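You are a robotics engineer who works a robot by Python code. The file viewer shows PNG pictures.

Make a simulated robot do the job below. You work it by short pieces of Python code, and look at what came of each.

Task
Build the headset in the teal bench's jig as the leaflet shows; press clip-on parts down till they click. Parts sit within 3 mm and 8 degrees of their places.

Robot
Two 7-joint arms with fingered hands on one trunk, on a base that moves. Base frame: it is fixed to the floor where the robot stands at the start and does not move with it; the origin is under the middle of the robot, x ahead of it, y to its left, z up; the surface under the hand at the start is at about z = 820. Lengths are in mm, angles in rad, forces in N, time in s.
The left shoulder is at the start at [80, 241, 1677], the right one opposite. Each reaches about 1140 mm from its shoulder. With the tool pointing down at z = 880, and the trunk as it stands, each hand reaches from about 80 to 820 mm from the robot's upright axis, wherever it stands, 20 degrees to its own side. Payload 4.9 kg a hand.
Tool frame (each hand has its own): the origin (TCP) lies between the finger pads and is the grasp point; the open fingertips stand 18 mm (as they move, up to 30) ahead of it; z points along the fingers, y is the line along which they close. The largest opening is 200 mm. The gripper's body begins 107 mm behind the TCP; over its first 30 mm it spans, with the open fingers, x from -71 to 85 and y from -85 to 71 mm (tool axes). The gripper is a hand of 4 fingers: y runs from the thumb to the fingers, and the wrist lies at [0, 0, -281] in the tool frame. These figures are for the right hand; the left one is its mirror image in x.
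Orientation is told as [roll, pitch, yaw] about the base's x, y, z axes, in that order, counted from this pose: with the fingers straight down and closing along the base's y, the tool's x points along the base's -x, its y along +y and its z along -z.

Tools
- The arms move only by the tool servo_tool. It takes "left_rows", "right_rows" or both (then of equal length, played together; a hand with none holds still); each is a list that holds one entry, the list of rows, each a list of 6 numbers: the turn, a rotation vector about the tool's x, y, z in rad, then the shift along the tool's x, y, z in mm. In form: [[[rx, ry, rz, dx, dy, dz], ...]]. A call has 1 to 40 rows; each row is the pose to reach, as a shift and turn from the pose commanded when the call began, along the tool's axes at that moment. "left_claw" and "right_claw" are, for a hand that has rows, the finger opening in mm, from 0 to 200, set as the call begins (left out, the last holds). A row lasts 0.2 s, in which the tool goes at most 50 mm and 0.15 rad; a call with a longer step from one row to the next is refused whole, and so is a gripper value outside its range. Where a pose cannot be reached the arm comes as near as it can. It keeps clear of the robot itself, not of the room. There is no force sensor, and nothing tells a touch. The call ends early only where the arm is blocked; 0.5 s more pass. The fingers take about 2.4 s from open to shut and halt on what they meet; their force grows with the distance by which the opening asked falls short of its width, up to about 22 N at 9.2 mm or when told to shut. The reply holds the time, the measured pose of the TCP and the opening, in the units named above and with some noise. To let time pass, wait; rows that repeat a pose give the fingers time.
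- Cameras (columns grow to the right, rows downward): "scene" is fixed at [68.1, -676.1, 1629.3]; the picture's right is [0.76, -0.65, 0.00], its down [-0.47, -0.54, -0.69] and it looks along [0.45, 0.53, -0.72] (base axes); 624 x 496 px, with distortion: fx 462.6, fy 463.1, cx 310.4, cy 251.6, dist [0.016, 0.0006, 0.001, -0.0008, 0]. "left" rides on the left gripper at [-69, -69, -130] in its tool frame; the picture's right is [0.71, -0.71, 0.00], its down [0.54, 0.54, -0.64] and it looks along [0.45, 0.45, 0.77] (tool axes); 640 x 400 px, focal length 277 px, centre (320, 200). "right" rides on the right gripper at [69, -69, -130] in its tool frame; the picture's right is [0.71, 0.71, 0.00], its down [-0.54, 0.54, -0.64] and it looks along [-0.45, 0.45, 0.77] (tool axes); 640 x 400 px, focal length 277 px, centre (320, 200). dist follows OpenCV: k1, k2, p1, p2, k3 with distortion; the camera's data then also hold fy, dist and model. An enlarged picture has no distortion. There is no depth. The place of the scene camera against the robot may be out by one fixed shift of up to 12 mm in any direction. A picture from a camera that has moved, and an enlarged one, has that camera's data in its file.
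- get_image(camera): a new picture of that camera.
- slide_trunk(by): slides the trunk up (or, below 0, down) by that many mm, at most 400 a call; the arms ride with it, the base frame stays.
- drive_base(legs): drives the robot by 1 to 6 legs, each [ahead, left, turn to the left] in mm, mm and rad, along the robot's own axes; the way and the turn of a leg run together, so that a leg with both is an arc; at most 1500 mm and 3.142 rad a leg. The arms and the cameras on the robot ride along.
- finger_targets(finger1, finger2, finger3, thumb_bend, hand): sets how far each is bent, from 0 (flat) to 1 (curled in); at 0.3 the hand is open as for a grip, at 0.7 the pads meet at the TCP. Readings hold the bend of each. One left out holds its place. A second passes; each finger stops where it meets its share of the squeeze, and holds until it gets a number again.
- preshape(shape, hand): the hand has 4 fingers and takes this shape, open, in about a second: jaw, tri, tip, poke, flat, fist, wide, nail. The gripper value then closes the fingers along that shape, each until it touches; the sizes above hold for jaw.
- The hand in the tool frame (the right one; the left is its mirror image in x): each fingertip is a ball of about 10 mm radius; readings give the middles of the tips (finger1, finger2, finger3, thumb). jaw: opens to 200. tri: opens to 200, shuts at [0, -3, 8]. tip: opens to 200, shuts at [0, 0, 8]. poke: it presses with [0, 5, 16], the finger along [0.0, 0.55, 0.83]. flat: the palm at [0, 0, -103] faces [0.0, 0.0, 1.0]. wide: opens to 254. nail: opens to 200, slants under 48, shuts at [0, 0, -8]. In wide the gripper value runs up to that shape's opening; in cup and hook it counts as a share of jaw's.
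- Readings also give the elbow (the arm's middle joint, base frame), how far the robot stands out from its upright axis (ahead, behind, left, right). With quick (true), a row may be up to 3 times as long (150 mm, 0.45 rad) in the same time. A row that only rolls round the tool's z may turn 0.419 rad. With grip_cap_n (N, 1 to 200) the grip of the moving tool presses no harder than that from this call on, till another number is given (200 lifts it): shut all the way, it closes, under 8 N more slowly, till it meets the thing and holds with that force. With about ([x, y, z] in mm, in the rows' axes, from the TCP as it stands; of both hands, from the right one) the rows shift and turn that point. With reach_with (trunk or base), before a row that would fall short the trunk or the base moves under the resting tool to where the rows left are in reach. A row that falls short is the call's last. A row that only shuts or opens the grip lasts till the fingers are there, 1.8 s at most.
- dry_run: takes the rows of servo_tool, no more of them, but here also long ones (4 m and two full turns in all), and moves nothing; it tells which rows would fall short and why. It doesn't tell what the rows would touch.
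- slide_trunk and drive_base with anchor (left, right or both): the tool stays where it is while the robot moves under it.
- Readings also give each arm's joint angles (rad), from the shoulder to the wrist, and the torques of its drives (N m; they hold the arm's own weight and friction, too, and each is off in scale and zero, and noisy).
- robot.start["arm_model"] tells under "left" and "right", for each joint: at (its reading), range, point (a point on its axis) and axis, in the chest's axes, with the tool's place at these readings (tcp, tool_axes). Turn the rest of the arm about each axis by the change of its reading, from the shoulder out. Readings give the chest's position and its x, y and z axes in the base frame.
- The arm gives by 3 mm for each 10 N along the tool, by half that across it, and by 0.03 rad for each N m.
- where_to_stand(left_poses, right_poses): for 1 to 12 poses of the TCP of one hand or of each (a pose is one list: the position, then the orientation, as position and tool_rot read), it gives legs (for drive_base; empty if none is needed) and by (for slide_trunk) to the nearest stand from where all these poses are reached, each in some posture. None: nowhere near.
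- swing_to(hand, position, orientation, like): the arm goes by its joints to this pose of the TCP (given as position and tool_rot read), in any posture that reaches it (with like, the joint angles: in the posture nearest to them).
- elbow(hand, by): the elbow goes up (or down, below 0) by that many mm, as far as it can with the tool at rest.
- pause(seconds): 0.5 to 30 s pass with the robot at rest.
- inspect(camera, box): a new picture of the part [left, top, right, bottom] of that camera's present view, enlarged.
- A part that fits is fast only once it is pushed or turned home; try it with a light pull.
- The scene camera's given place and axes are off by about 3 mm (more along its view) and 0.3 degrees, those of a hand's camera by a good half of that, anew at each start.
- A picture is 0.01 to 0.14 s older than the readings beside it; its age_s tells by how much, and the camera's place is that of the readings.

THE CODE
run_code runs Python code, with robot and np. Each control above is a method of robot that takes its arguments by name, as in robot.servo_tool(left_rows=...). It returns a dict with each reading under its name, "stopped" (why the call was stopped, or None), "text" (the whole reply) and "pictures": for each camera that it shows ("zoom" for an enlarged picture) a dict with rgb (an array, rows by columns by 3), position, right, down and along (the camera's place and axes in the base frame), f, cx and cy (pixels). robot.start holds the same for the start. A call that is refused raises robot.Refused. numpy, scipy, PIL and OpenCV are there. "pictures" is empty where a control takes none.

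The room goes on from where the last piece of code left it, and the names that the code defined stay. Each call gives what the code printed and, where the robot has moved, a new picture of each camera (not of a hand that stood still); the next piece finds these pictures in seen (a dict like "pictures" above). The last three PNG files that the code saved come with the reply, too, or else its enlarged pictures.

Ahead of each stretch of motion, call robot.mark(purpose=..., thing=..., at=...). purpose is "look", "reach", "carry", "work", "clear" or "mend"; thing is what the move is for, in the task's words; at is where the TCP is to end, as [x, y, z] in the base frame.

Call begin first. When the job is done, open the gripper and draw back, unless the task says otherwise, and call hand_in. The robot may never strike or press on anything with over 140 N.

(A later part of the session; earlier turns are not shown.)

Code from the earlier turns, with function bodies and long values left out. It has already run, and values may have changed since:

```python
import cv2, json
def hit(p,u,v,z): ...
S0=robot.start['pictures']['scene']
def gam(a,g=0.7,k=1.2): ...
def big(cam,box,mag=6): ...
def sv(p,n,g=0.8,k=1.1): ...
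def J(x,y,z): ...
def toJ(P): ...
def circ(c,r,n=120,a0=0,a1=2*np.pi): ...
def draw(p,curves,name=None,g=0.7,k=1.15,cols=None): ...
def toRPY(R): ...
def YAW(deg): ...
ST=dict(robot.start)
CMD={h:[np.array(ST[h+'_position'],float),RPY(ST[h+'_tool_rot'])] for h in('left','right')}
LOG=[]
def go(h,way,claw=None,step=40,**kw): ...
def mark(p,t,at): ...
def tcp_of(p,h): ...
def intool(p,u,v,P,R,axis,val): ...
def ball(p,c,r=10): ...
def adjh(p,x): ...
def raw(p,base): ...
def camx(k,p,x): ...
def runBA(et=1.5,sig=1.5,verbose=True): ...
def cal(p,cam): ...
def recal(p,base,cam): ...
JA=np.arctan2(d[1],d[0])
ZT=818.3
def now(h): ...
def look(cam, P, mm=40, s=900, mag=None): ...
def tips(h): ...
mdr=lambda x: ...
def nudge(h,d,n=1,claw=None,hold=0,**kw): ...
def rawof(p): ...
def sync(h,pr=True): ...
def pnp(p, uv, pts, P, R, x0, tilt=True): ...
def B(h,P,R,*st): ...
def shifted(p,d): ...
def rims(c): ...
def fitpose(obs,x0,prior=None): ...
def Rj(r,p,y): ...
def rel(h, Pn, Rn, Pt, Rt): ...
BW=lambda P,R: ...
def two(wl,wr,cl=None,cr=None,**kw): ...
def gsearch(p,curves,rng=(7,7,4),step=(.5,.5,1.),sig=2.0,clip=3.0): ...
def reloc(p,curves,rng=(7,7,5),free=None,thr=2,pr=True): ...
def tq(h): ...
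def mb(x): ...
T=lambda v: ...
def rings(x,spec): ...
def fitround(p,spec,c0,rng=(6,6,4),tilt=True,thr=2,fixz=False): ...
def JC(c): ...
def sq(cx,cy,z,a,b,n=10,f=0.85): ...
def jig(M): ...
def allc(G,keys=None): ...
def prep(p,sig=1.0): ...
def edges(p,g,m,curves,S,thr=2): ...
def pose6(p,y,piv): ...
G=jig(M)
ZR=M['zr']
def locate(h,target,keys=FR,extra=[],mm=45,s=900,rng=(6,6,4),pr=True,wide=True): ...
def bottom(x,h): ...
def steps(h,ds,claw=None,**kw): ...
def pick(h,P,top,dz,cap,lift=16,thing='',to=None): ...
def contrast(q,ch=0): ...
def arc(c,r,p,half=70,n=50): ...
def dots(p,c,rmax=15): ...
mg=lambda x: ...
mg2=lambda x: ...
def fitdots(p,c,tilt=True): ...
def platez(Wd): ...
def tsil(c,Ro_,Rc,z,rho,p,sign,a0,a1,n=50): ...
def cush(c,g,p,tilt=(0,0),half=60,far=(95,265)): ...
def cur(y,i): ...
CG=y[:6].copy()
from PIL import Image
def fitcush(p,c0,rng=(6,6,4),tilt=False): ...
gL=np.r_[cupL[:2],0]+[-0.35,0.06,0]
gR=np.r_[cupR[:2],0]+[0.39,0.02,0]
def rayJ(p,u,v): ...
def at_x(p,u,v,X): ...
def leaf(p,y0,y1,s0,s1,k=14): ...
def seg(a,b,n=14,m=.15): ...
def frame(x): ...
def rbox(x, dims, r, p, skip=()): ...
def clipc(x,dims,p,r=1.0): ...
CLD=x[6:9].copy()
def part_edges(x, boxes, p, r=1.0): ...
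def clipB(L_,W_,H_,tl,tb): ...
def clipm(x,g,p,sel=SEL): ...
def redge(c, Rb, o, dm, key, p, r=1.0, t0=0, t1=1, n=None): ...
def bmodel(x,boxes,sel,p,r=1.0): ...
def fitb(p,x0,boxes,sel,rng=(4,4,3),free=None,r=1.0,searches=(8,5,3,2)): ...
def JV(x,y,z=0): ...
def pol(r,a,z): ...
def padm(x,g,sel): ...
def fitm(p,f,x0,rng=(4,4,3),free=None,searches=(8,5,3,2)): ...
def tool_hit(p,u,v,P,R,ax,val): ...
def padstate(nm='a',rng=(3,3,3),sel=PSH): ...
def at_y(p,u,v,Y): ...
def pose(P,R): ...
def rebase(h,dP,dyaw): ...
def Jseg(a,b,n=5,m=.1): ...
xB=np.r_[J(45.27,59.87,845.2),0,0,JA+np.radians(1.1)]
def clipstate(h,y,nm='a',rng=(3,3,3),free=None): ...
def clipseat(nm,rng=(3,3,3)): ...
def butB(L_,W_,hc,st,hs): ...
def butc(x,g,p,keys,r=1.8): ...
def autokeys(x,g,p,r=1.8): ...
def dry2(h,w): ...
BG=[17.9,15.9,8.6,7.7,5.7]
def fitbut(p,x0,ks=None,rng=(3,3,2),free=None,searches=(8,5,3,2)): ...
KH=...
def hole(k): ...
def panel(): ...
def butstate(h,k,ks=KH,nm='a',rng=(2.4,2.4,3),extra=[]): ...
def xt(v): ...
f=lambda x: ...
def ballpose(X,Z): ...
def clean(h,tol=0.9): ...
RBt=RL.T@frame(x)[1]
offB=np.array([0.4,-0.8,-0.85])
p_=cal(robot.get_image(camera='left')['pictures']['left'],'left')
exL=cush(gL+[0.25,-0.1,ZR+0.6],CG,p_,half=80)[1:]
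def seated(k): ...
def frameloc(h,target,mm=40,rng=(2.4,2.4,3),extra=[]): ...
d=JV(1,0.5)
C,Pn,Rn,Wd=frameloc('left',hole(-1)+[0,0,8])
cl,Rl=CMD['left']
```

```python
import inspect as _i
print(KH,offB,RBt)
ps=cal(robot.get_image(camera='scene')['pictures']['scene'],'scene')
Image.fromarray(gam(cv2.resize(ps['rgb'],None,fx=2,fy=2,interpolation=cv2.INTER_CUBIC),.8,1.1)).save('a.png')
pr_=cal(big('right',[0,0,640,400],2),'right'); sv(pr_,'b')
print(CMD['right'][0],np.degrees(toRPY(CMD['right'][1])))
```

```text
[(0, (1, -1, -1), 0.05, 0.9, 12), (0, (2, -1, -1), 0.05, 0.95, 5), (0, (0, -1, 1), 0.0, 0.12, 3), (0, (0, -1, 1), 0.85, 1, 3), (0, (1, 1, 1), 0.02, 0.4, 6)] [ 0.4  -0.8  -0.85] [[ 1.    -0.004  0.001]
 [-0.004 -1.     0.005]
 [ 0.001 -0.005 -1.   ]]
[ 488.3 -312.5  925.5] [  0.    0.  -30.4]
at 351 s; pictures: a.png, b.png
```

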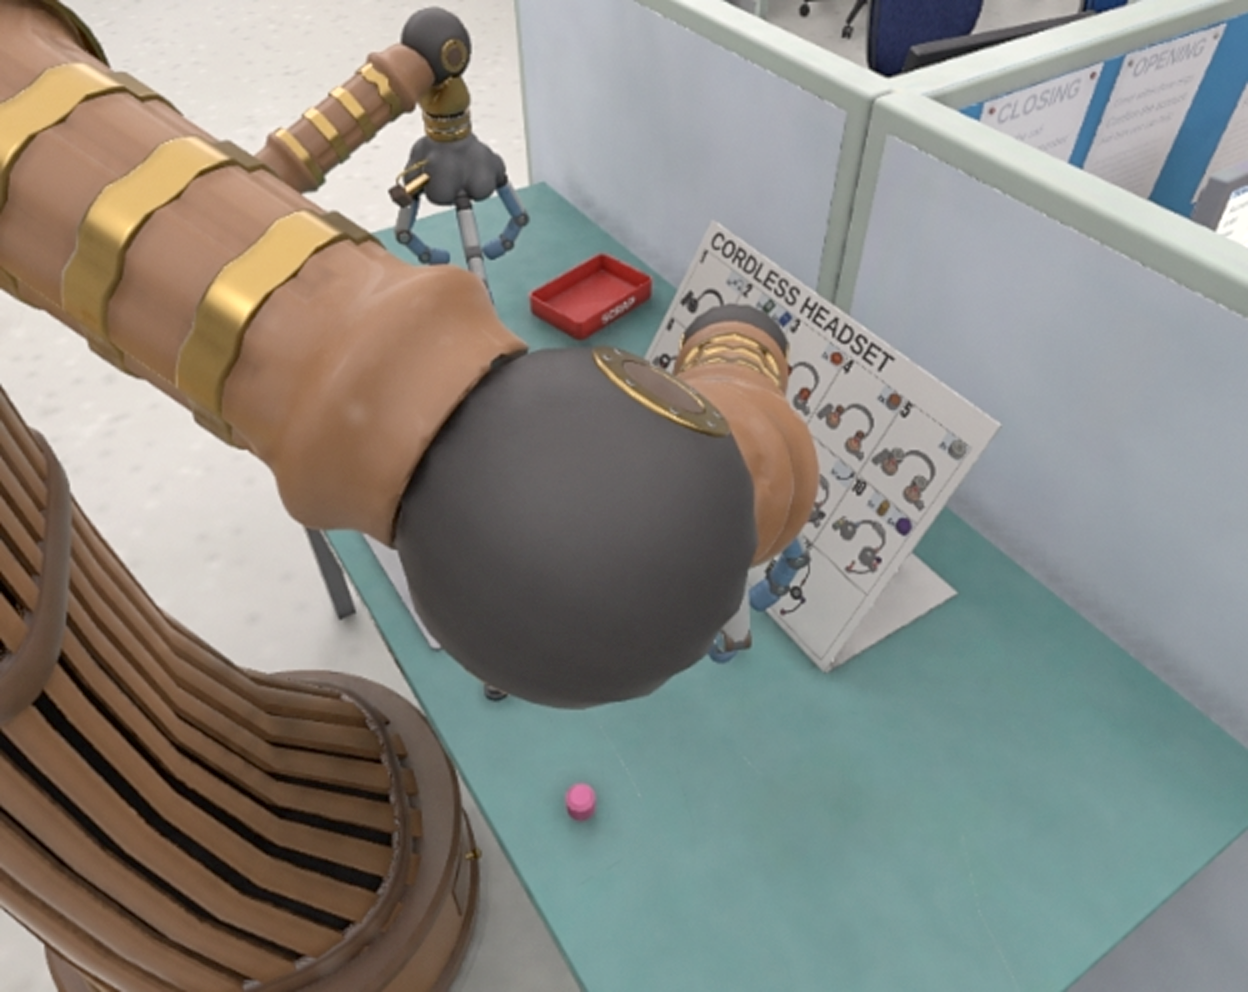

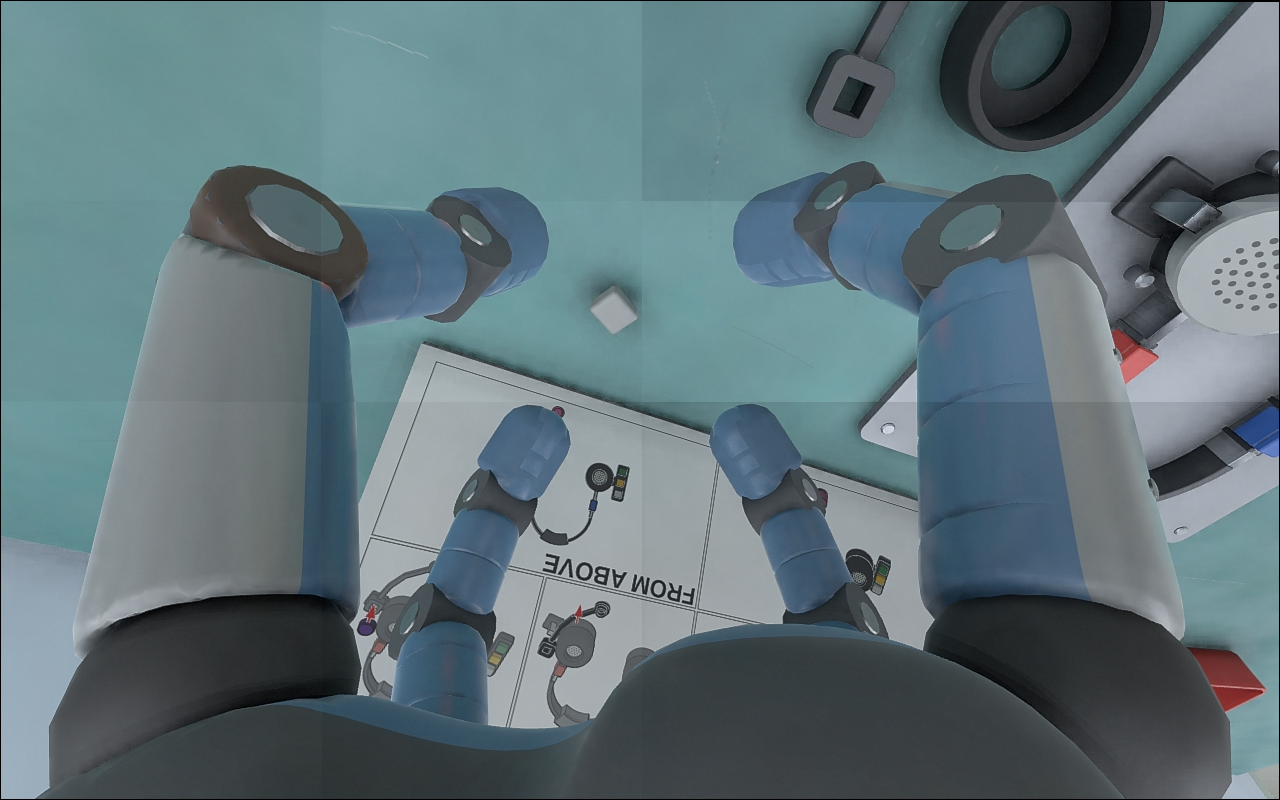

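```python
p=cal(big('right',[400,0,640,200],4),'right')
cs=[circ(gR+[0,0,0],29.2)] if False else []
sv(p,'a')
print(gR,gL,ZR,CG)
import os
print(sorted(os.listdir('.')))
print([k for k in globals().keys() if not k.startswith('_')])
```

```text
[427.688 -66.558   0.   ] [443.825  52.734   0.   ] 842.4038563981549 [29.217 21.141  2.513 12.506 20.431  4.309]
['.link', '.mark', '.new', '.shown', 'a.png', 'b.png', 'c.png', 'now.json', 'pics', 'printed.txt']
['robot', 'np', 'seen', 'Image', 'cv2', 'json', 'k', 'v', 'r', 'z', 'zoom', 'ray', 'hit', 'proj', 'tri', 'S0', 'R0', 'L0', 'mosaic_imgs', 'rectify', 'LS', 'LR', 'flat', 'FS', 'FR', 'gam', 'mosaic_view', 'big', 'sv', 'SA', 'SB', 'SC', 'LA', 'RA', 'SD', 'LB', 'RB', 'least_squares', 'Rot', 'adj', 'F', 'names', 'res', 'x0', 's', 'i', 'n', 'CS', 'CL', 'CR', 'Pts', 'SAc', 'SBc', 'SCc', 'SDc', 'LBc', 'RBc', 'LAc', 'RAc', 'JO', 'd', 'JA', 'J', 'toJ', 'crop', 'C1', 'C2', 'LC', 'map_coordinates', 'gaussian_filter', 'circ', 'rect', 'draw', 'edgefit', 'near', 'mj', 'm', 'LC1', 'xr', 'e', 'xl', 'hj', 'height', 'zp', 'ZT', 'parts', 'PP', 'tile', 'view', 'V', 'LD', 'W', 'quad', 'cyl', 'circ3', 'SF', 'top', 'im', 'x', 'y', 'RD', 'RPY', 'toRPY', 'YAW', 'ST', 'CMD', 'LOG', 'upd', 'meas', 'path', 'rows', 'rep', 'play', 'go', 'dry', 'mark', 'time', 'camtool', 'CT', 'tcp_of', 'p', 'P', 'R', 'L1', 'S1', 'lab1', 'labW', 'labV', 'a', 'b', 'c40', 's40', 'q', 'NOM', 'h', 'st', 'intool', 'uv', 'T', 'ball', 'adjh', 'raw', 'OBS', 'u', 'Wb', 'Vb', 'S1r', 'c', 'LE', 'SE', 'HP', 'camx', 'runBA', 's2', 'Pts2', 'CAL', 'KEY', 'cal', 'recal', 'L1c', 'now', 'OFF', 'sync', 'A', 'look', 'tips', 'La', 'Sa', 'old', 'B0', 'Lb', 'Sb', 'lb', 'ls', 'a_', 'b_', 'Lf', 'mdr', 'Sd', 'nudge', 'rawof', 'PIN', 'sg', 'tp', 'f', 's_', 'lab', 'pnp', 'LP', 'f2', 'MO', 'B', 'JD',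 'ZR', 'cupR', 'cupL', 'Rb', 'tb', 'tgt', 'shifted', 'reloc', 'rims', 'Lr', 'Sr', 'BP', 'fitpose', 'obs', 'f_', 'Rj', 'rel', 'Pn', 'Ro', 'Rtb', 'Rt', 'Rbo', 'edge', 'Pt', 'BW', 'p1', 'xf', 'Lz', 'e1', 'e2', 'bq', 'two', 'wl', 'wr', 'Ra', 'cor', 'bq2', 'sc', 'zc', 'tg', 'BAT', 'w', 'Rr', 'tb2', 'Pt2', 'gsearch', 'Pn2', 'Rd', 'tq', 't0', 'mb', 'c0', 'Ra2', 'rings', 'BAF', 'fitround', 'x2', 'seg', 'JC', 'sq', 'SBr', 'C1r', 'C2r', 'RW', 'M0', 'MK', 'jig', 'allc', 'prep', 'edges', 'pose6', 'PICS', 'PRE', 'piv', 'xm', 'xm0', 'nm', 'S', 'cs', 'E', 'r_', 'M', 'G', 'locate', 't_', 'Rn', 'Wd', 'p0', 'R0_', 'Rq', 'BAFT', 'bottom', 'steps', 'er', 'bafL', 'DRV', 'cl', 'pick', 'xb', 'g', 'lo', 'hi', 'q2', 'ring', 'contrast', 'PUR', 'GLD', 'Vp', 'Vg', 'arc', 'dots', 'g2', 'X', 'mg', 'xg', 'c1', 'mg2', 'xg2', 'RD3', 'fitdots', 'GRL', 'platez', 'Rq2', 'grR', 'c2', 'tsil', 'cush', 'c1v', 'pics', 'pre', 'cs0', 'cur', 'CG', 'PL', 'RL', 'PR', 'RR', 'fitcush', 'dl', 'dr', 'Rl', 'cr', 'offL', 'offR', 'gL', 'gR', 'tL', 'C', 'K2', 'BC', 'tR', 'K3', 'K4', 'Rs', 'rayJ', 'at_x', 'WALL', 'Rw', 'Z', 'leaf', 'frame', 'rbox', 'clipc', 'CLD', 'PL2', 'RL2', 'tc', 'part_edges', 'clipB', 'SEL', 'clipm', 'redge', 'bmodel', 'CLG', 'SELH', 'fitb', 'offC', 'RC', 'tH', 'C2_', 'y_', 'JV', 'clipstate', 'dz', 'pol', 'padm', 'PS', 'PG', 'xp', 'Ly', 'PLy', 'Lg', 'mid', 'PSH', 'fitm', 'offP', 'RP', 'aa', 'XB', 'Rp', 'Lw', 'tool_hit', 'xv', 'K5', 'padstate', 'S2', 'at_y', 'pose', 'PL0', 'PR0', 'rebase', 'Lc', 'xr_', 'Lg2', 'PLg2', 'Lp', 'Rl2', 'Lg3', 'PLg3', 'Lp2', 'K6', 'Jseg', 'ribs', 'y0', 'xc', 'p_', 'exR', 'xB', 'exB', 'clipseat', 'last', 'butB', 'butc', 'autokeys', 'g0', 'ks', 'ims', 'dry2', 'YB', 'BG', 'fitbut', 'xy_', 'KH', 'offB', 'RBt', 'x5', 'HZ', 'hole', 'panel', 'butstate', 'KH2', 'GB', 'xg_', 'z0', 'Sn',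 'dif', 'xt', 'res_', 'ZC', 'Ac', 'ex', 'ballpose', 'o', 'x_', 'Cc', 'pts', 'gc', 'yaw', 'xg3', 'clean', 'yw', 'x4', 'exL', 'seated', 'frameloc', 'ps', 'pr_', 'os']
at 351 s; pictures: a.png
```

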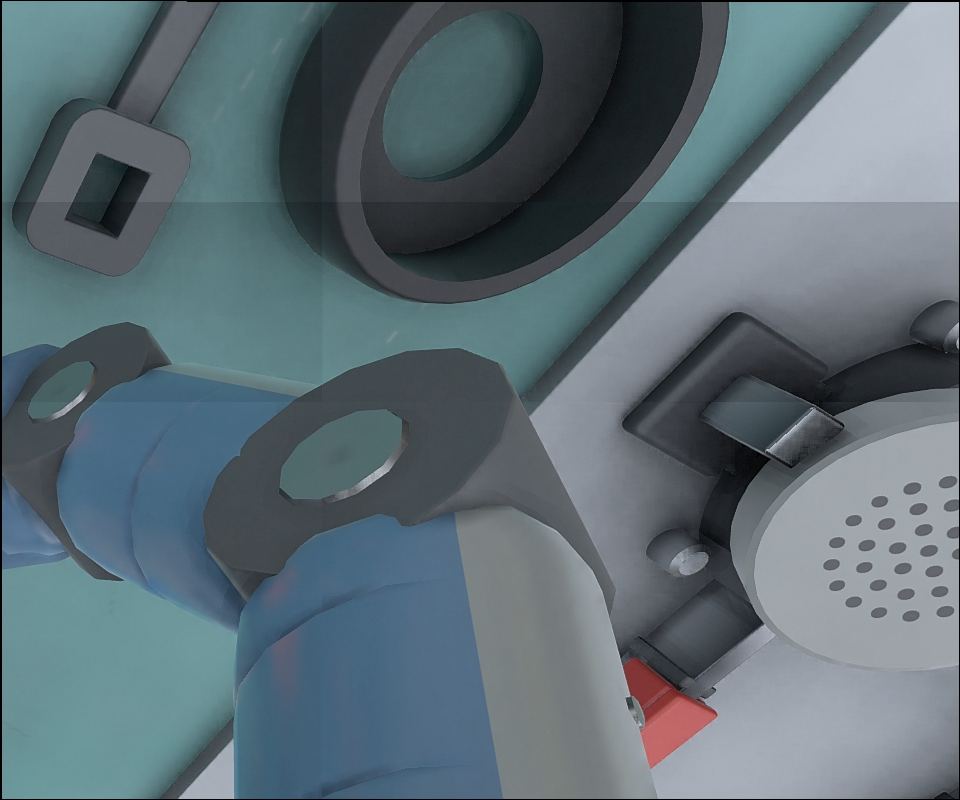

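```python
pl_=cal(big('left',[0,0,640,400],2),'left'); sv(pl_,'a')
Image.fromarray(gam(cv2.resize(S0['rgb'],None,fx=2,fy=2,interpolation=cv2.INTER_CUBIC),.8,1.1)).save('b.png')
print(len(os.listdir('pics')),sorted(os.listdir('pics'))[-30:])
print('ring centre',hit(p,(462,95),ZT+3) if False else '')
```

```text
4788 ['985_left.json', '985_left.png', '986_left.json', '986_left.png', '987_left.json', '987_left.png', '988_zoom.json', '988_zoom.png', '989_zoom.json', '989_zoom.png', '990_zoom.json', '990_zoom.png', '991_zoom.json', '991_zoom.png', '992_zoom.json', '992_zoom.png', '993_zoom.json', '993_zoom.png', '994_zoom.json', '994_zoom.png', '995_zoom.json', '995_zoom.png', '996_zoom.json', '996_zoom.png', '997_zoom.json', '997_zoom.png', '998_zoom.json', '998_zoom.png', '999_zoom.json', '999_zoom.png']
ring centre 
at 351 s; pictures: a.png, b.png
```

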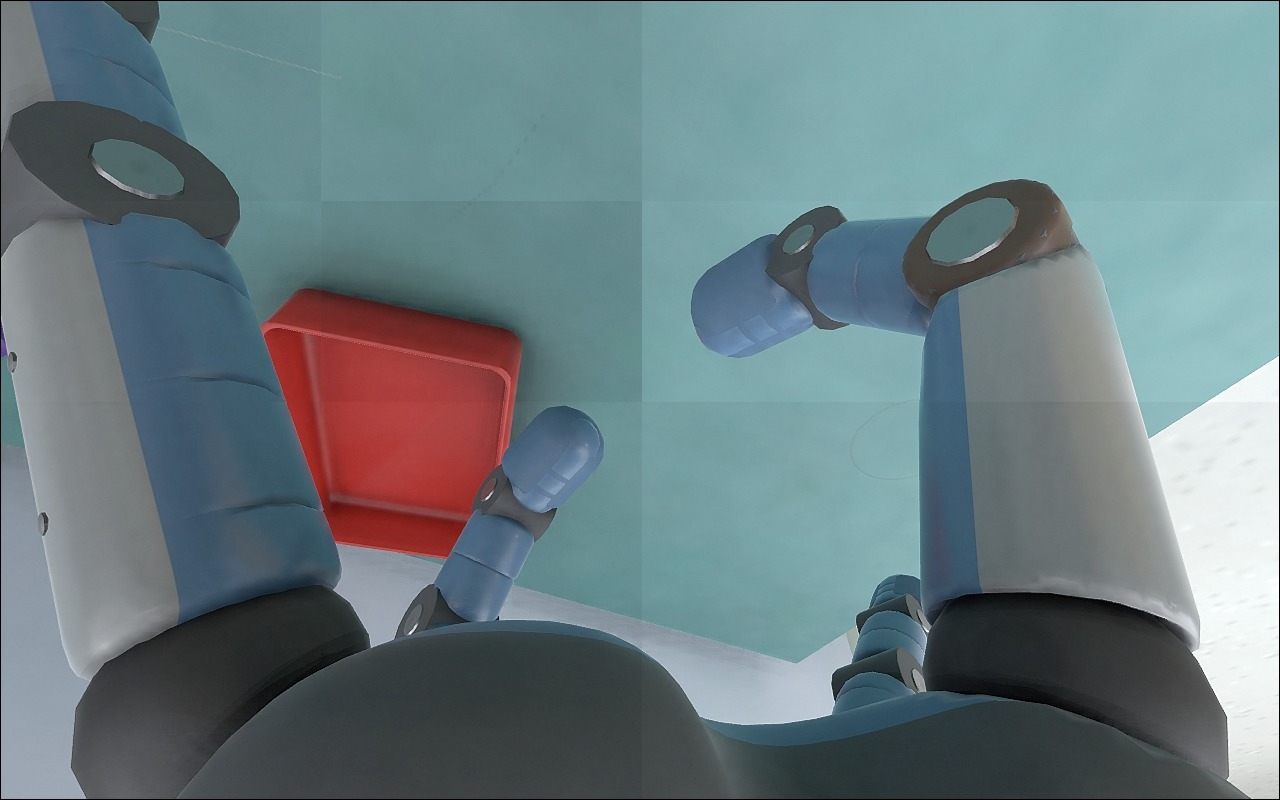

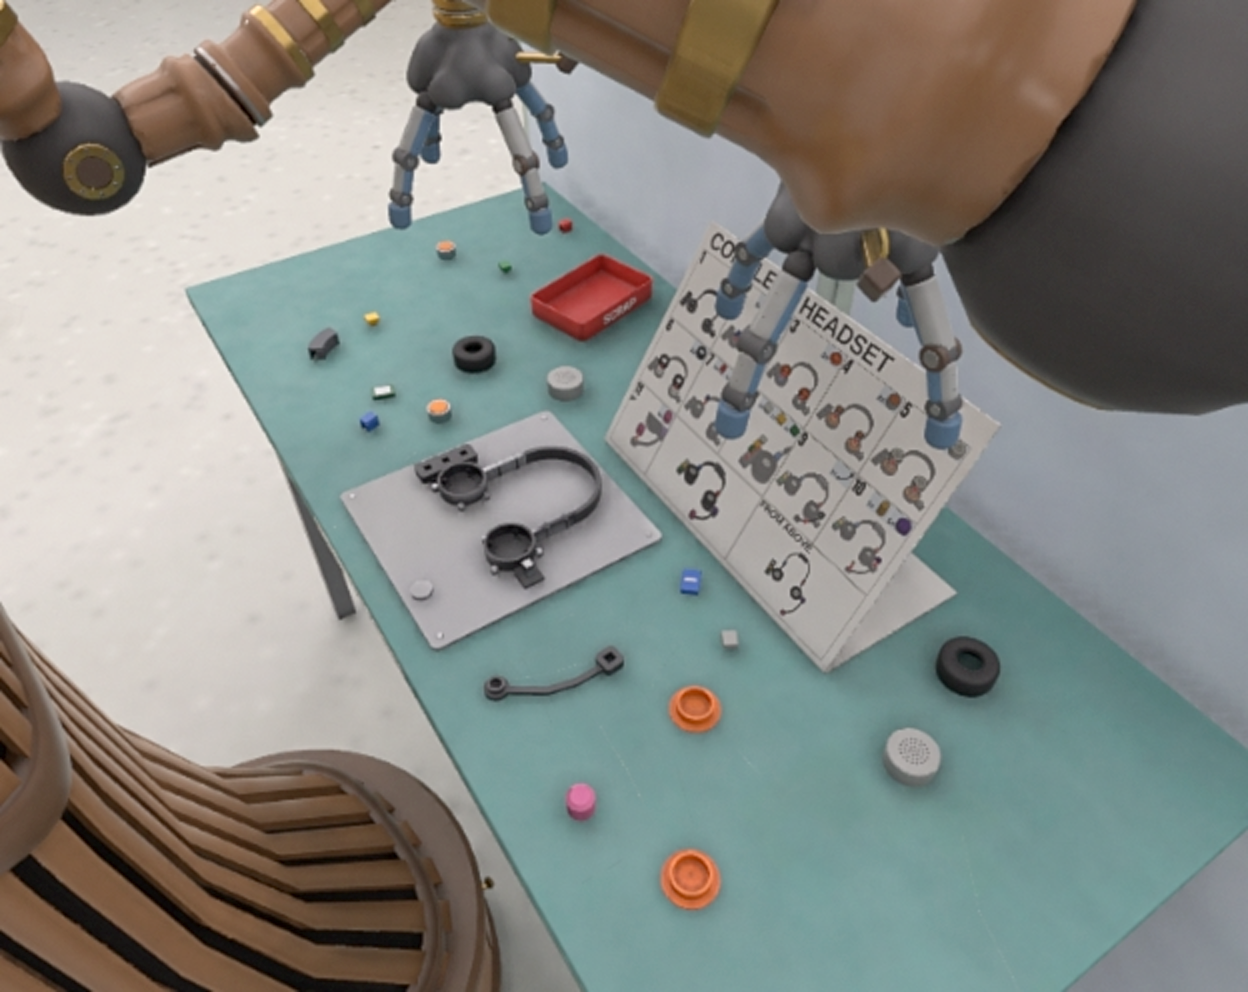

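```python
fs=sorted([f for f in os.listdir('pics') if f.endswith('.json')],key=lambda s:int(s.split('_')[0]))
from collections import Counter
print(Counter(f.split('_')[1] for f in fs))
print(json.load(open('pics/'+fs[-1])))
sc_=[f for f in fs if 'scene' in f]; print(json.load(open('pics/'+sc_[-1])))
print([f.split('_')[0] for f in sc_])
print([f.split('_')[0] for f in fs if 'right' in f][-80:])
```

```text
Counter({'zoom.json': 1529, 'left.json': 442, 'right.json': 276, 'scene.json': 147})
{'position': [568.8, 307.5, 1053.7], 'right': [-0.344, 0.9389, -0.0033], 'down': [0.7177, 0.2652, 0.6438], 'along': [0.6054, 0.2191, -0.7652], 'f': 554.1, 'cx': 0.0, 'cy': 0.0, 'age_s': 0.027}
{'position': [68.1, -676.1, 1629.3], 'right': [0.7564, -0.6541, 0.0], 'down': [-0.4704, -0.5441, -0.6948], 'along': [0.4544, 0.5256, -0.7192], 'f': 462.6, 'cx': 310.4, 'cy': 251.6, 'fy': 463.1, 'dist': [0.016, 0.0006, 0.001, -0.0008, 0], 'model': 'radial', 'age_s': 0.066}
['000', '001', '142', '147', '168', '197', '200', '208', '221', '224', '232', '234', '242', '249', '255', '261', '263', '275', '277', '286', '293', '301', '303', '310', '312', '319', '321', '328', '329', '342', '344', '355', '357', '368', '378', '380', '394', '395', '405', '414', '427', '439', '452', '459', '472', '484', '486', '497', '507', '516', '526', '537', '548', '562', '565', '584', '595', '642', '662', '683', '707', '717', '745', '784', '826', '839', '867', '887', '907', '949', '983', '1003', '1064', '1078', '1117', '1137', '1176', '1196', '1236', '1276', '1288', '1289', '1329', '1332', '1352', '1372', '1392', '1412', '1414', '1436', '1474', '1513', '1538', '1562', '1570', '1578', '1585', '1601', '1620', '1638', '1673', '1675', '1686', '1703', '1705', '1731', '1751', '1771', '1791', '1799', '1804', '1836', '1849', '1861',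 '1877', '1910', '1926', '1944', '1962', '1980', '1982', '1995', '2003', '2010', '2030', '2070', '2091', '2112', '2133', '2154', '2165', '2174', '2181', '2193', '2210', '2217', '2219', '2226', '2239', '2241', '2250', '2271', '2312', '2332', '2353', '2357', '2358']
['1329', '1332', '1352', '1372', '1392', '1412', '1414', '1418', '1419', '1420', '1436', '1437', '1438', '1439', '1456', '1457', '1458', '1474', '1476', '1477', '1478', '1495', '1496', '1497', '1513', '1538', '1539', '1540', '1550', '1562', '1570', '1578', '1585', '1601', '1620', '1638', '1673', '1675', '1686', '1703', '1705', '1731', '1751', '1771', '1791', '1799', '1804', '1807', '1808', '1836', '1849', '1861', '1877', '1910', '1926', '1944', '1962', '1980', '1982', '1995', '2003', '2010', '2030', '2070', '2091', '2112', '2133', '2154', '2165', '2174', '2193', '2210', '2219', '2241', '2250', '2271', '2312', '2332', '2353', '2357']
at 351 s; pictures: none, as the robot has not moved
```

```python
ids=[f.split('_')[0] for f in sc_ if int(f.split('_')[0])>=949]
def sheet(ids,cam,box,sc,nc):
    T=[]
    for i in ids:
        a=np.array(Image.open(f'pics/{i}_{cam}.png').convert('RGB'))[box[1]:box[3],box[0]:box[2]]
        a=cv2.resize(gam(a,.8,1.1),None,fx=sc,fy=sc,interpolation=cv2.INTER_AREA if sc<1 else cv2.INTER_CUBIC).copy()
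        cv2.putText(a,i,(2,14),cv2.FONT_HERSHEY_SIMPLEX,.5,(255,255,0),1); T.append(a)
    while len(T)%nc: T.append(T[0]*0)
    return np.vstack([np.hstack(T[i:i+nc]) for i in range(0,len(T),nc)])
Image.fromarray(sheet(ids,'scene',(170,200,350,370),0.85,10)).save('a.png')
idr=[f.split('_')[0] for f in fs if 'right' in f and int(f.split('_')[0])>=1289]
Image.fromarray(sheet(idr[::2],'right',(0,0,640,400),0.36,7)).save('b.png')
```

```text
at 351 s; pictures: a.png, b.png
```

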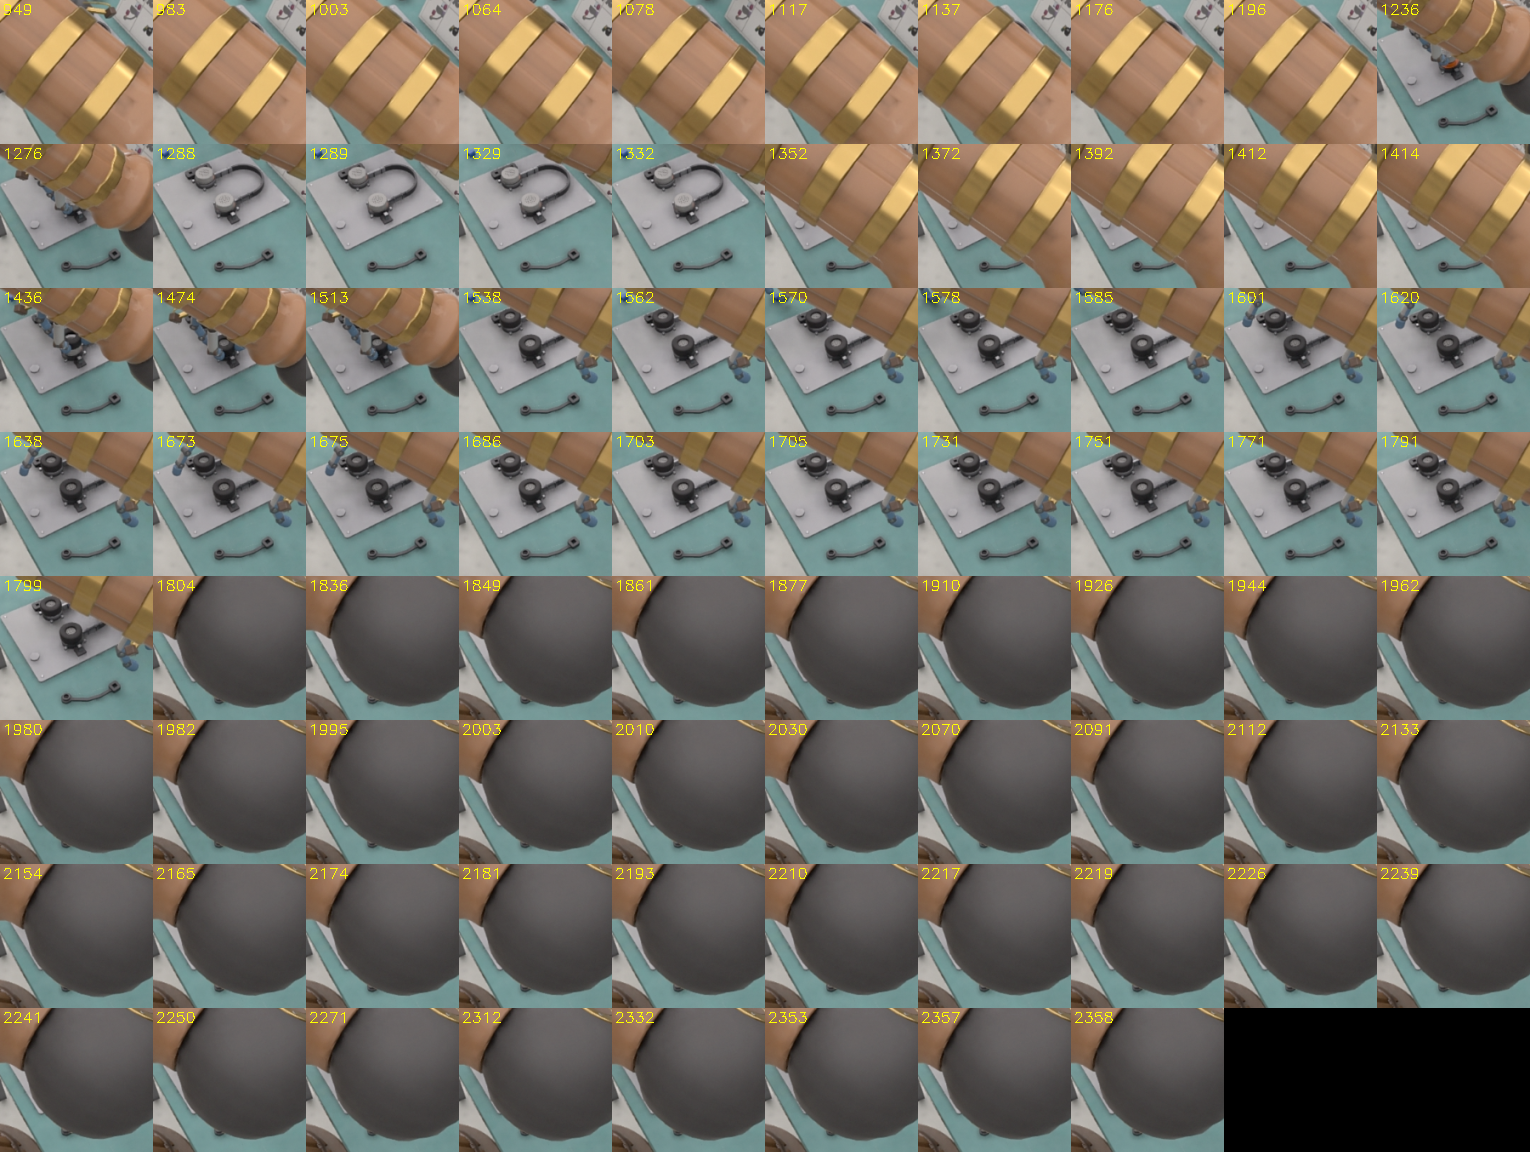

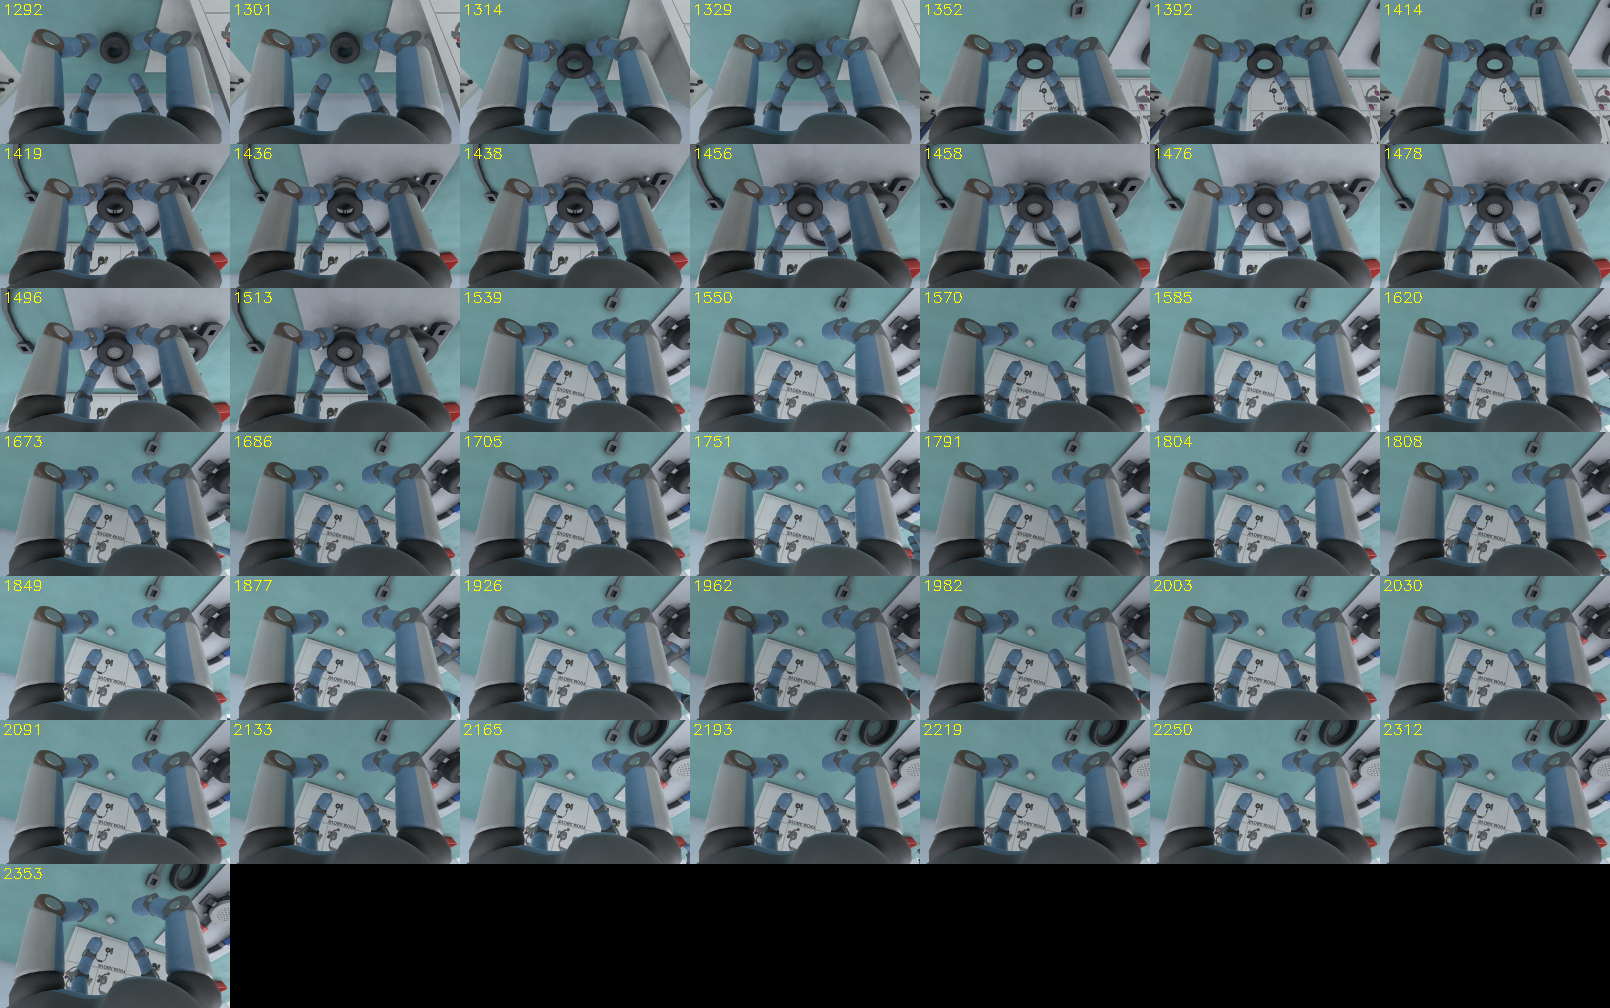

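```python
Image.fromarray(sheet(['2070','2091','2112','2133','2154','2165'],'right',(380,0,640,220),2,3)).save('a.png')
idl=[f.split('_')[0] for f in fs if 'left' in f and 2060<=int(f.split('_')[0])<=2175]
print(idl)
Image.fromarray(sheet(idl,'left',(0,0,640,400),0.5,5)).save('b.png')
for l in LOG:
    if l['t']>270: print(l['t'],np.round(toJ(np.array(l['left_position'])),1),np.degrees(l['left_tool_rot']).round(1),l['left_width'],l['left_fingertips'],l['stopped'])
```

```text
['2070', '2072', '2073', '2074', '2075', '2091', '2093', '2094', '2095', '2096', '2112', '2114', '2115', '2116', '2117', '2133', '2135', '2136', '2137', '2138', '2154', '2158', '2159', '2160', '2165', '2169', '2170', '2171', '2174']
271.7 [401.9 529.6 841.7] [  0.5   0.2 179.9] 41.1 [[-31.5, -0.2, 7.9], [-0.2, 30.6, 7.9], [29.7, -0.5, 8.3], [0.5, -31.3, 7.8]] None
273.0 [401.9 529.7 841.7] [  0.5   0.2 179.9] 17.0 [[-31.5, -0.2, 7.9], [0.0, 20.5, 6.6], [29.7, -0.5, 8.3], [0.3, -7.9, 5.7]] None
274.8 [335.4 499.8 908.2] [  0.4   0.2 179.8] 16.6 [[-31.5, -0.2, 7.9], [-0.5, 22.2, 7.2], [29.7, -0.5, 8.3], [-1.0, -6.5, 4.3]] None
276.6 [334.8 500.  907.7] [  0.4   0.1 179.7] 51.0 [[-64.7, -0.3, 15.1], [-0.5, 22.2, 7.2], [64.4, -0.1, 15.4], [-0.3, -6.4, 5.4]] None
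282.3 [ 45.2 -50.7 865. ] [ 12.1   0.5 173.4] 98.1 [[-113.0, -0.1, 5.2], [-0.3, 22.7, 7.6], [96.8, 0.3, 9.8], [0.4, -5.1, 4.0]] None
283.2 [ 45.1 -50.5 865. ] [ 12.1   0.5 173.4] 120.9 [[-134.2, -0.3, -7.0], [-0.3, 22.7, 7.6], [119.8, -0.4, 2.2], [0.4, -5.1, 4.0]] None
284.4 [ 46.4 -50.  859. ] [ 12.1   0.5 173.4] 124.5 [[-138.6, 0.9, -8.6], [-0.3, 22.7, 7.6], [123.0, 0.1, 0.1], [0.4, -5.1, 4.0]] None
286.5 [ 46.4 -48.7 847.9] [ 12.3   0.4 173.4] 126.4 [[-141.2, -0.2, -9.0], [-0.6, 24.1, 7.0], [127.5, 0.2, -0.5], [0.4, -3.9, 3.7]] None
287.6 [ 44.8 -50.2 848.6] [ 12.    0.2 173.3] 126.4 [[-141.2, -0.2, -9.0], [0.1, 22.9, 7.7], [127.5, 0.2, -0.5], [0.0, -5.2, 3.3]] None
288.2 [ 45.4 -48.2 852.4] [ 12.    0.4 173.3] 126.4 [[-141.2, -0.2, -9.0], [0.1, 22.9, 7.7], [127.5, 0.2, -0.5], [0.0, -5.2, 3.3]] None
289.0 [ 45.4 -50.1 849. ] [ 12.1   0.4 173.3] 126.4 [[-141.2, -0.2, -9.0], [0.1, 22.9, 7.7], [127.5, 0.2, -0.5], [0.0, -5.2, 3.3]] None
289.9 [ 45.7 -50.3 849.1] [ 12.2   0.4 173.3] 128.4 [[-141.2, -0.2, -9.0], [0.1, 32.4, 8.1], [128.1, -0.2, -2.7], [0.3, -22.0, 6.9]] None
291.7 [ 30.6  35.5 916. ] [  0.2   0.3 172.1] 129.1 [[-141.2, -0.2, -9.0], [0.1, 32.4, 8.1], [128.1, -0.2, -2.7], [0.4, -24.8, 7.8]] None
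292.6 [ 30.7  35.3 915.9] [  0.2   0.2 172.1] 186.6 [[-146.7, 0.2, -13.1], [-0.6, 106.9, 8.7], [144.9, -0.6, -12.3], [0.6, -104.9, 9.7]] None
297.3 [ 26.4 452.3 853.3] [  0.3   0.2 169.1] 34.7 [[-144.1, 1.2, -10.8], [0.1, 26.3, -7.8], [145.4, -0.2, -13.8], [0.3, -27.4, -7.9]] None
298.4 [ 25.4 451.9 832.2] [  0.3   0.2 169.1] 34.7 [[-144.1, 1.2, -10.8], [0.1, 26.3, -7.8], [145.4, -0.2, -13.8], [0.3, -27.4, -7.9]] None
300.1 [ 25.5 451.6 832.6] [  0.3   0.3 169.1] 10.9 [[-134.4, 0.1, -4.5], [-0.3, 14.4, -7.6], [135.7, 0.7, -5.7], [-0.4, -13.5, -8.6]] None
301.5 [ 26.7 450.5 845.1] [  0.3   0.4 169.1] 10.5 [[-123.1, 0.2, 2.8], [-0.3, 14.4, -7.6], [121.9, 0.3, 3.0], [0.2, -13.9, -8.3]] None
305.4 [-13.8 106.2 852.6] [ -0.2  -0.2 -98.1] 10.5 [[-123.1, 0.2, 2.8], [-0.3, 14.4, -7.6], [121.9, 0.3, 3.0], [0.2, -13.9, -8.3]] None
306.5 [-13.4 106.  850.3] [  0.1  -0.2 -98.4] 10.9 [[-123.1, 0.2, 2.8], [-0.3, 14.4, -7.6], [121.9, 0.3, 3.0], [0.2, -13.9, -9.0]] None
307.4 [-13.9 107.8 850.9] [  0.   -0.1 -98.3] 10.3 [[-123.1, 0.2, 2.8], [-0.3, 14.4, -7.6], [121.9, 0.3, 3.0], [-0.1, -13.7, -8.4]] None
308.1 [-13.2 107.8 847.9] [  0.   -0.1 -98.4] 10.3 [[-123.1, 0.2, 2.8], [-0.3, 14.4, -7.6], [121.9, 0.3, 3.0], [-0.1, -13.7, -8.4]] None
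309.3 [-13.8 106.5 845.1] [  0.1  -0.2 -98.4] 10.7 [[-115.6, 0.0, 5.2], [-0.1, 14.5, -9.7], [116.7, -0.2, 6.0], [0.2, -14.0, -9.0]] None
310.3 [-13.  107.3 848.5] [  0.   -0.2 -98.4] 8.2 [[-115.6, 0.0, 5.2], [-0.2, 15.1, -8.3], [116.7, -0.2, 6.0], [-0.2, -14.6, -8.0]] None
310.8 [-12.9 107.3 848.1] [  0.   -0.1 -98.4] 8.2 [[-115.6, 0.0, 5.2], [-0.2, 15.1, -8.3], [116.7, -0.2, 6.0], [-0.2, -14.6, -8.0]] None
313.7 [-13.2 126.2 894.4] [  0.   -0.2 -98.3] 33.2 [[-143.5, 0.2, -10.6], [0.3, 26.6, -6.9], [144.6, -0.1, -11.4], [0.6, -27.9, -7.0]] None
317.2 [258.2 471.4 852.5] [   0.3   -0.5 -106.3] 33.2 [[-143.9, 0.8, -12.1], [0.3, 26.6, -6.9], [144.6, -0.1, -11.4], [0.6, -27.9, -7.0]] None
318.5 [260.1 469.9 835.2] [   0.5   -2.5 -106.4] 33.2 [[-152.0, -0.2, -19.4], [0.3, 26.6, -6.9], [144.6, -0.1, -11.4], [0.6, -27.9, -7.0]] None
320.2 [259.8 468.1 837.7] [   0.6   -2.8 -106.5] 0.4 [[-149.6, -0.1, -17.0], [-0.4, 8.1, -8.9], [141.2, -0.2, -7.9], [0.6, -8.4, -8.6]] None
321.5 [259.3 468.8 848.7] [   0.5   -1.5 -106.6] 0.3 [[-142.6, -0.1, -9.4], [-0.4, 8.1, -8.9], [125.2, -0.2, 2.9], [0.2, -8.9, -9.0]] None
322.6 [258.1 470.5 872.6] [   0.3   -0.2 -106.5] 47.4 [[-145.7, 0.6, -13.1], [0.5, 33.4, -8.4], [145.1, 0.4, -13.3], [-0.3, -31.7, -8.2]] None
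324.4 [225.7 484.  870.7] [   0.3   -0.1 -114.9] 89.4 [[-145.7, 0.6, -13.1], [0.8, 53.7, 8.2], [145.1, 0.4, -13.3], [-0.7, -55.3, 8.2]] None
327.3 [205.4 486.5 873.3] [   0.4   -0.1 -115. ] 90.6 [[-145.7, 0.6, -13.1], [-0.1, 55.1, 8.6], [145.1, 0.4, -13.3], [-0.7, -55.3, 8.2]] None
329.8 [256.1 471.  851.1] [   0.1   -0.1 -114. ] 34.2 [[-145.7, 0.6, -13.1], [0.1, 26.8, -8.5], [145.1, 0.4, -13.3], [-0.2, -26.3, -8.1]] None
331.6 [256.7 471.3 832.5] [   0.2   -0.1 -114. ] 34.2 [[-145.7, 0.6, -13.1], [0.1, 26.8, -8.5], [145.1, 0.4, -13.3], [-0.2, -26.3, -8.1]] None
333.3 [258.1 468.9 833.5] [   0.2   -0.1 -114. ] 9.8 [[-131.0, -0.5, -2.0], [0.0, 14.2, -8.7], [135.5, -0.7, -5.9], [0.3, -14.5, -7.7]] None
334.8 [241.1 473.7 862.7] [   0.2    0.  -114. ] 9.1 [[-123.4, -0.5, 2.8], [0.0, 14.2, -8.7], [120.4, -1.3, 3.2], [0.3, -14.5, -7.7]] None
338.6 [-37.8 107.5 855.7] [  0.   -0.1 -98.1] 9.0 [[-123.4, -0.5, 2.8], [0.0, 14.2, -8.7], [120.4, -1.3, 3.2], [0.3, -14.5, -7.7]] None
340.1 [-39.6 106.9 852.2] [  0.3  -0.2 -98.1] 8.2 [[-119.1, 0.6, 4.8], [0.0, 14.2, -8.7], [120.4, -1.3, 3.2], [0.1, -14.2, -7.6]] None
341.1 [-37.2 106.5 848.4] [  0.2  -0.2 -98.1] 8.1 [[-120.5, -0.7, 2.9], [0.0, 14.2, -8.7], [120.4, -1.3, 3.2], [0.1, -14.2, -7.6]] None
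341.5 [-36.8 106.7 847.9] [  0.3  -0.2 -98.1] 8.3 [[-120.5, -0.7, 2.9], [0.0, 14.2, -8.7], [120.4, -1.3, 3.2], [0.0, -15.4, -8.5]] None
344.2 [-60.3 106.4 855.3] [  0.3  -0.2 -98.1] 25.4 [[-143.1, -0.1, -12.1], [0.2, 23.2, -6.8], [145.8, 0.5, -13.0], [-0.2, -22.8, -7.9]] None
346.1 [-58.1 107.7 846.8] [  0.9  -0.3 -98.1] 26.4 [[-143.6, 0.4, -10.8], [0.1, 21.6, -9.9], [145.8, 0.5, -13.0], [-0.2, -22.8, -7.9]] None
347.2 [-57.7 107.3 847.2] [  1.1  -0.3 -97.9] 25.7 [[-143.6, 0.4, -10.8], [0.1, 21.6, -9.9], [145.8, 0.5, -13.0], [-0.2, -22.8, -7.9]] None
351.0 [157.7 377.6 925.3] [   0.2   -0.1 -114.8] 46.2 [[-143.6, 0.4, -10.8], [-0.7, 31.3, -7.5], [145.8, 0.5, -13.0], [0.0, -32.3, -7.6]] None
at 351 s; pictures: a.png, b.png
```

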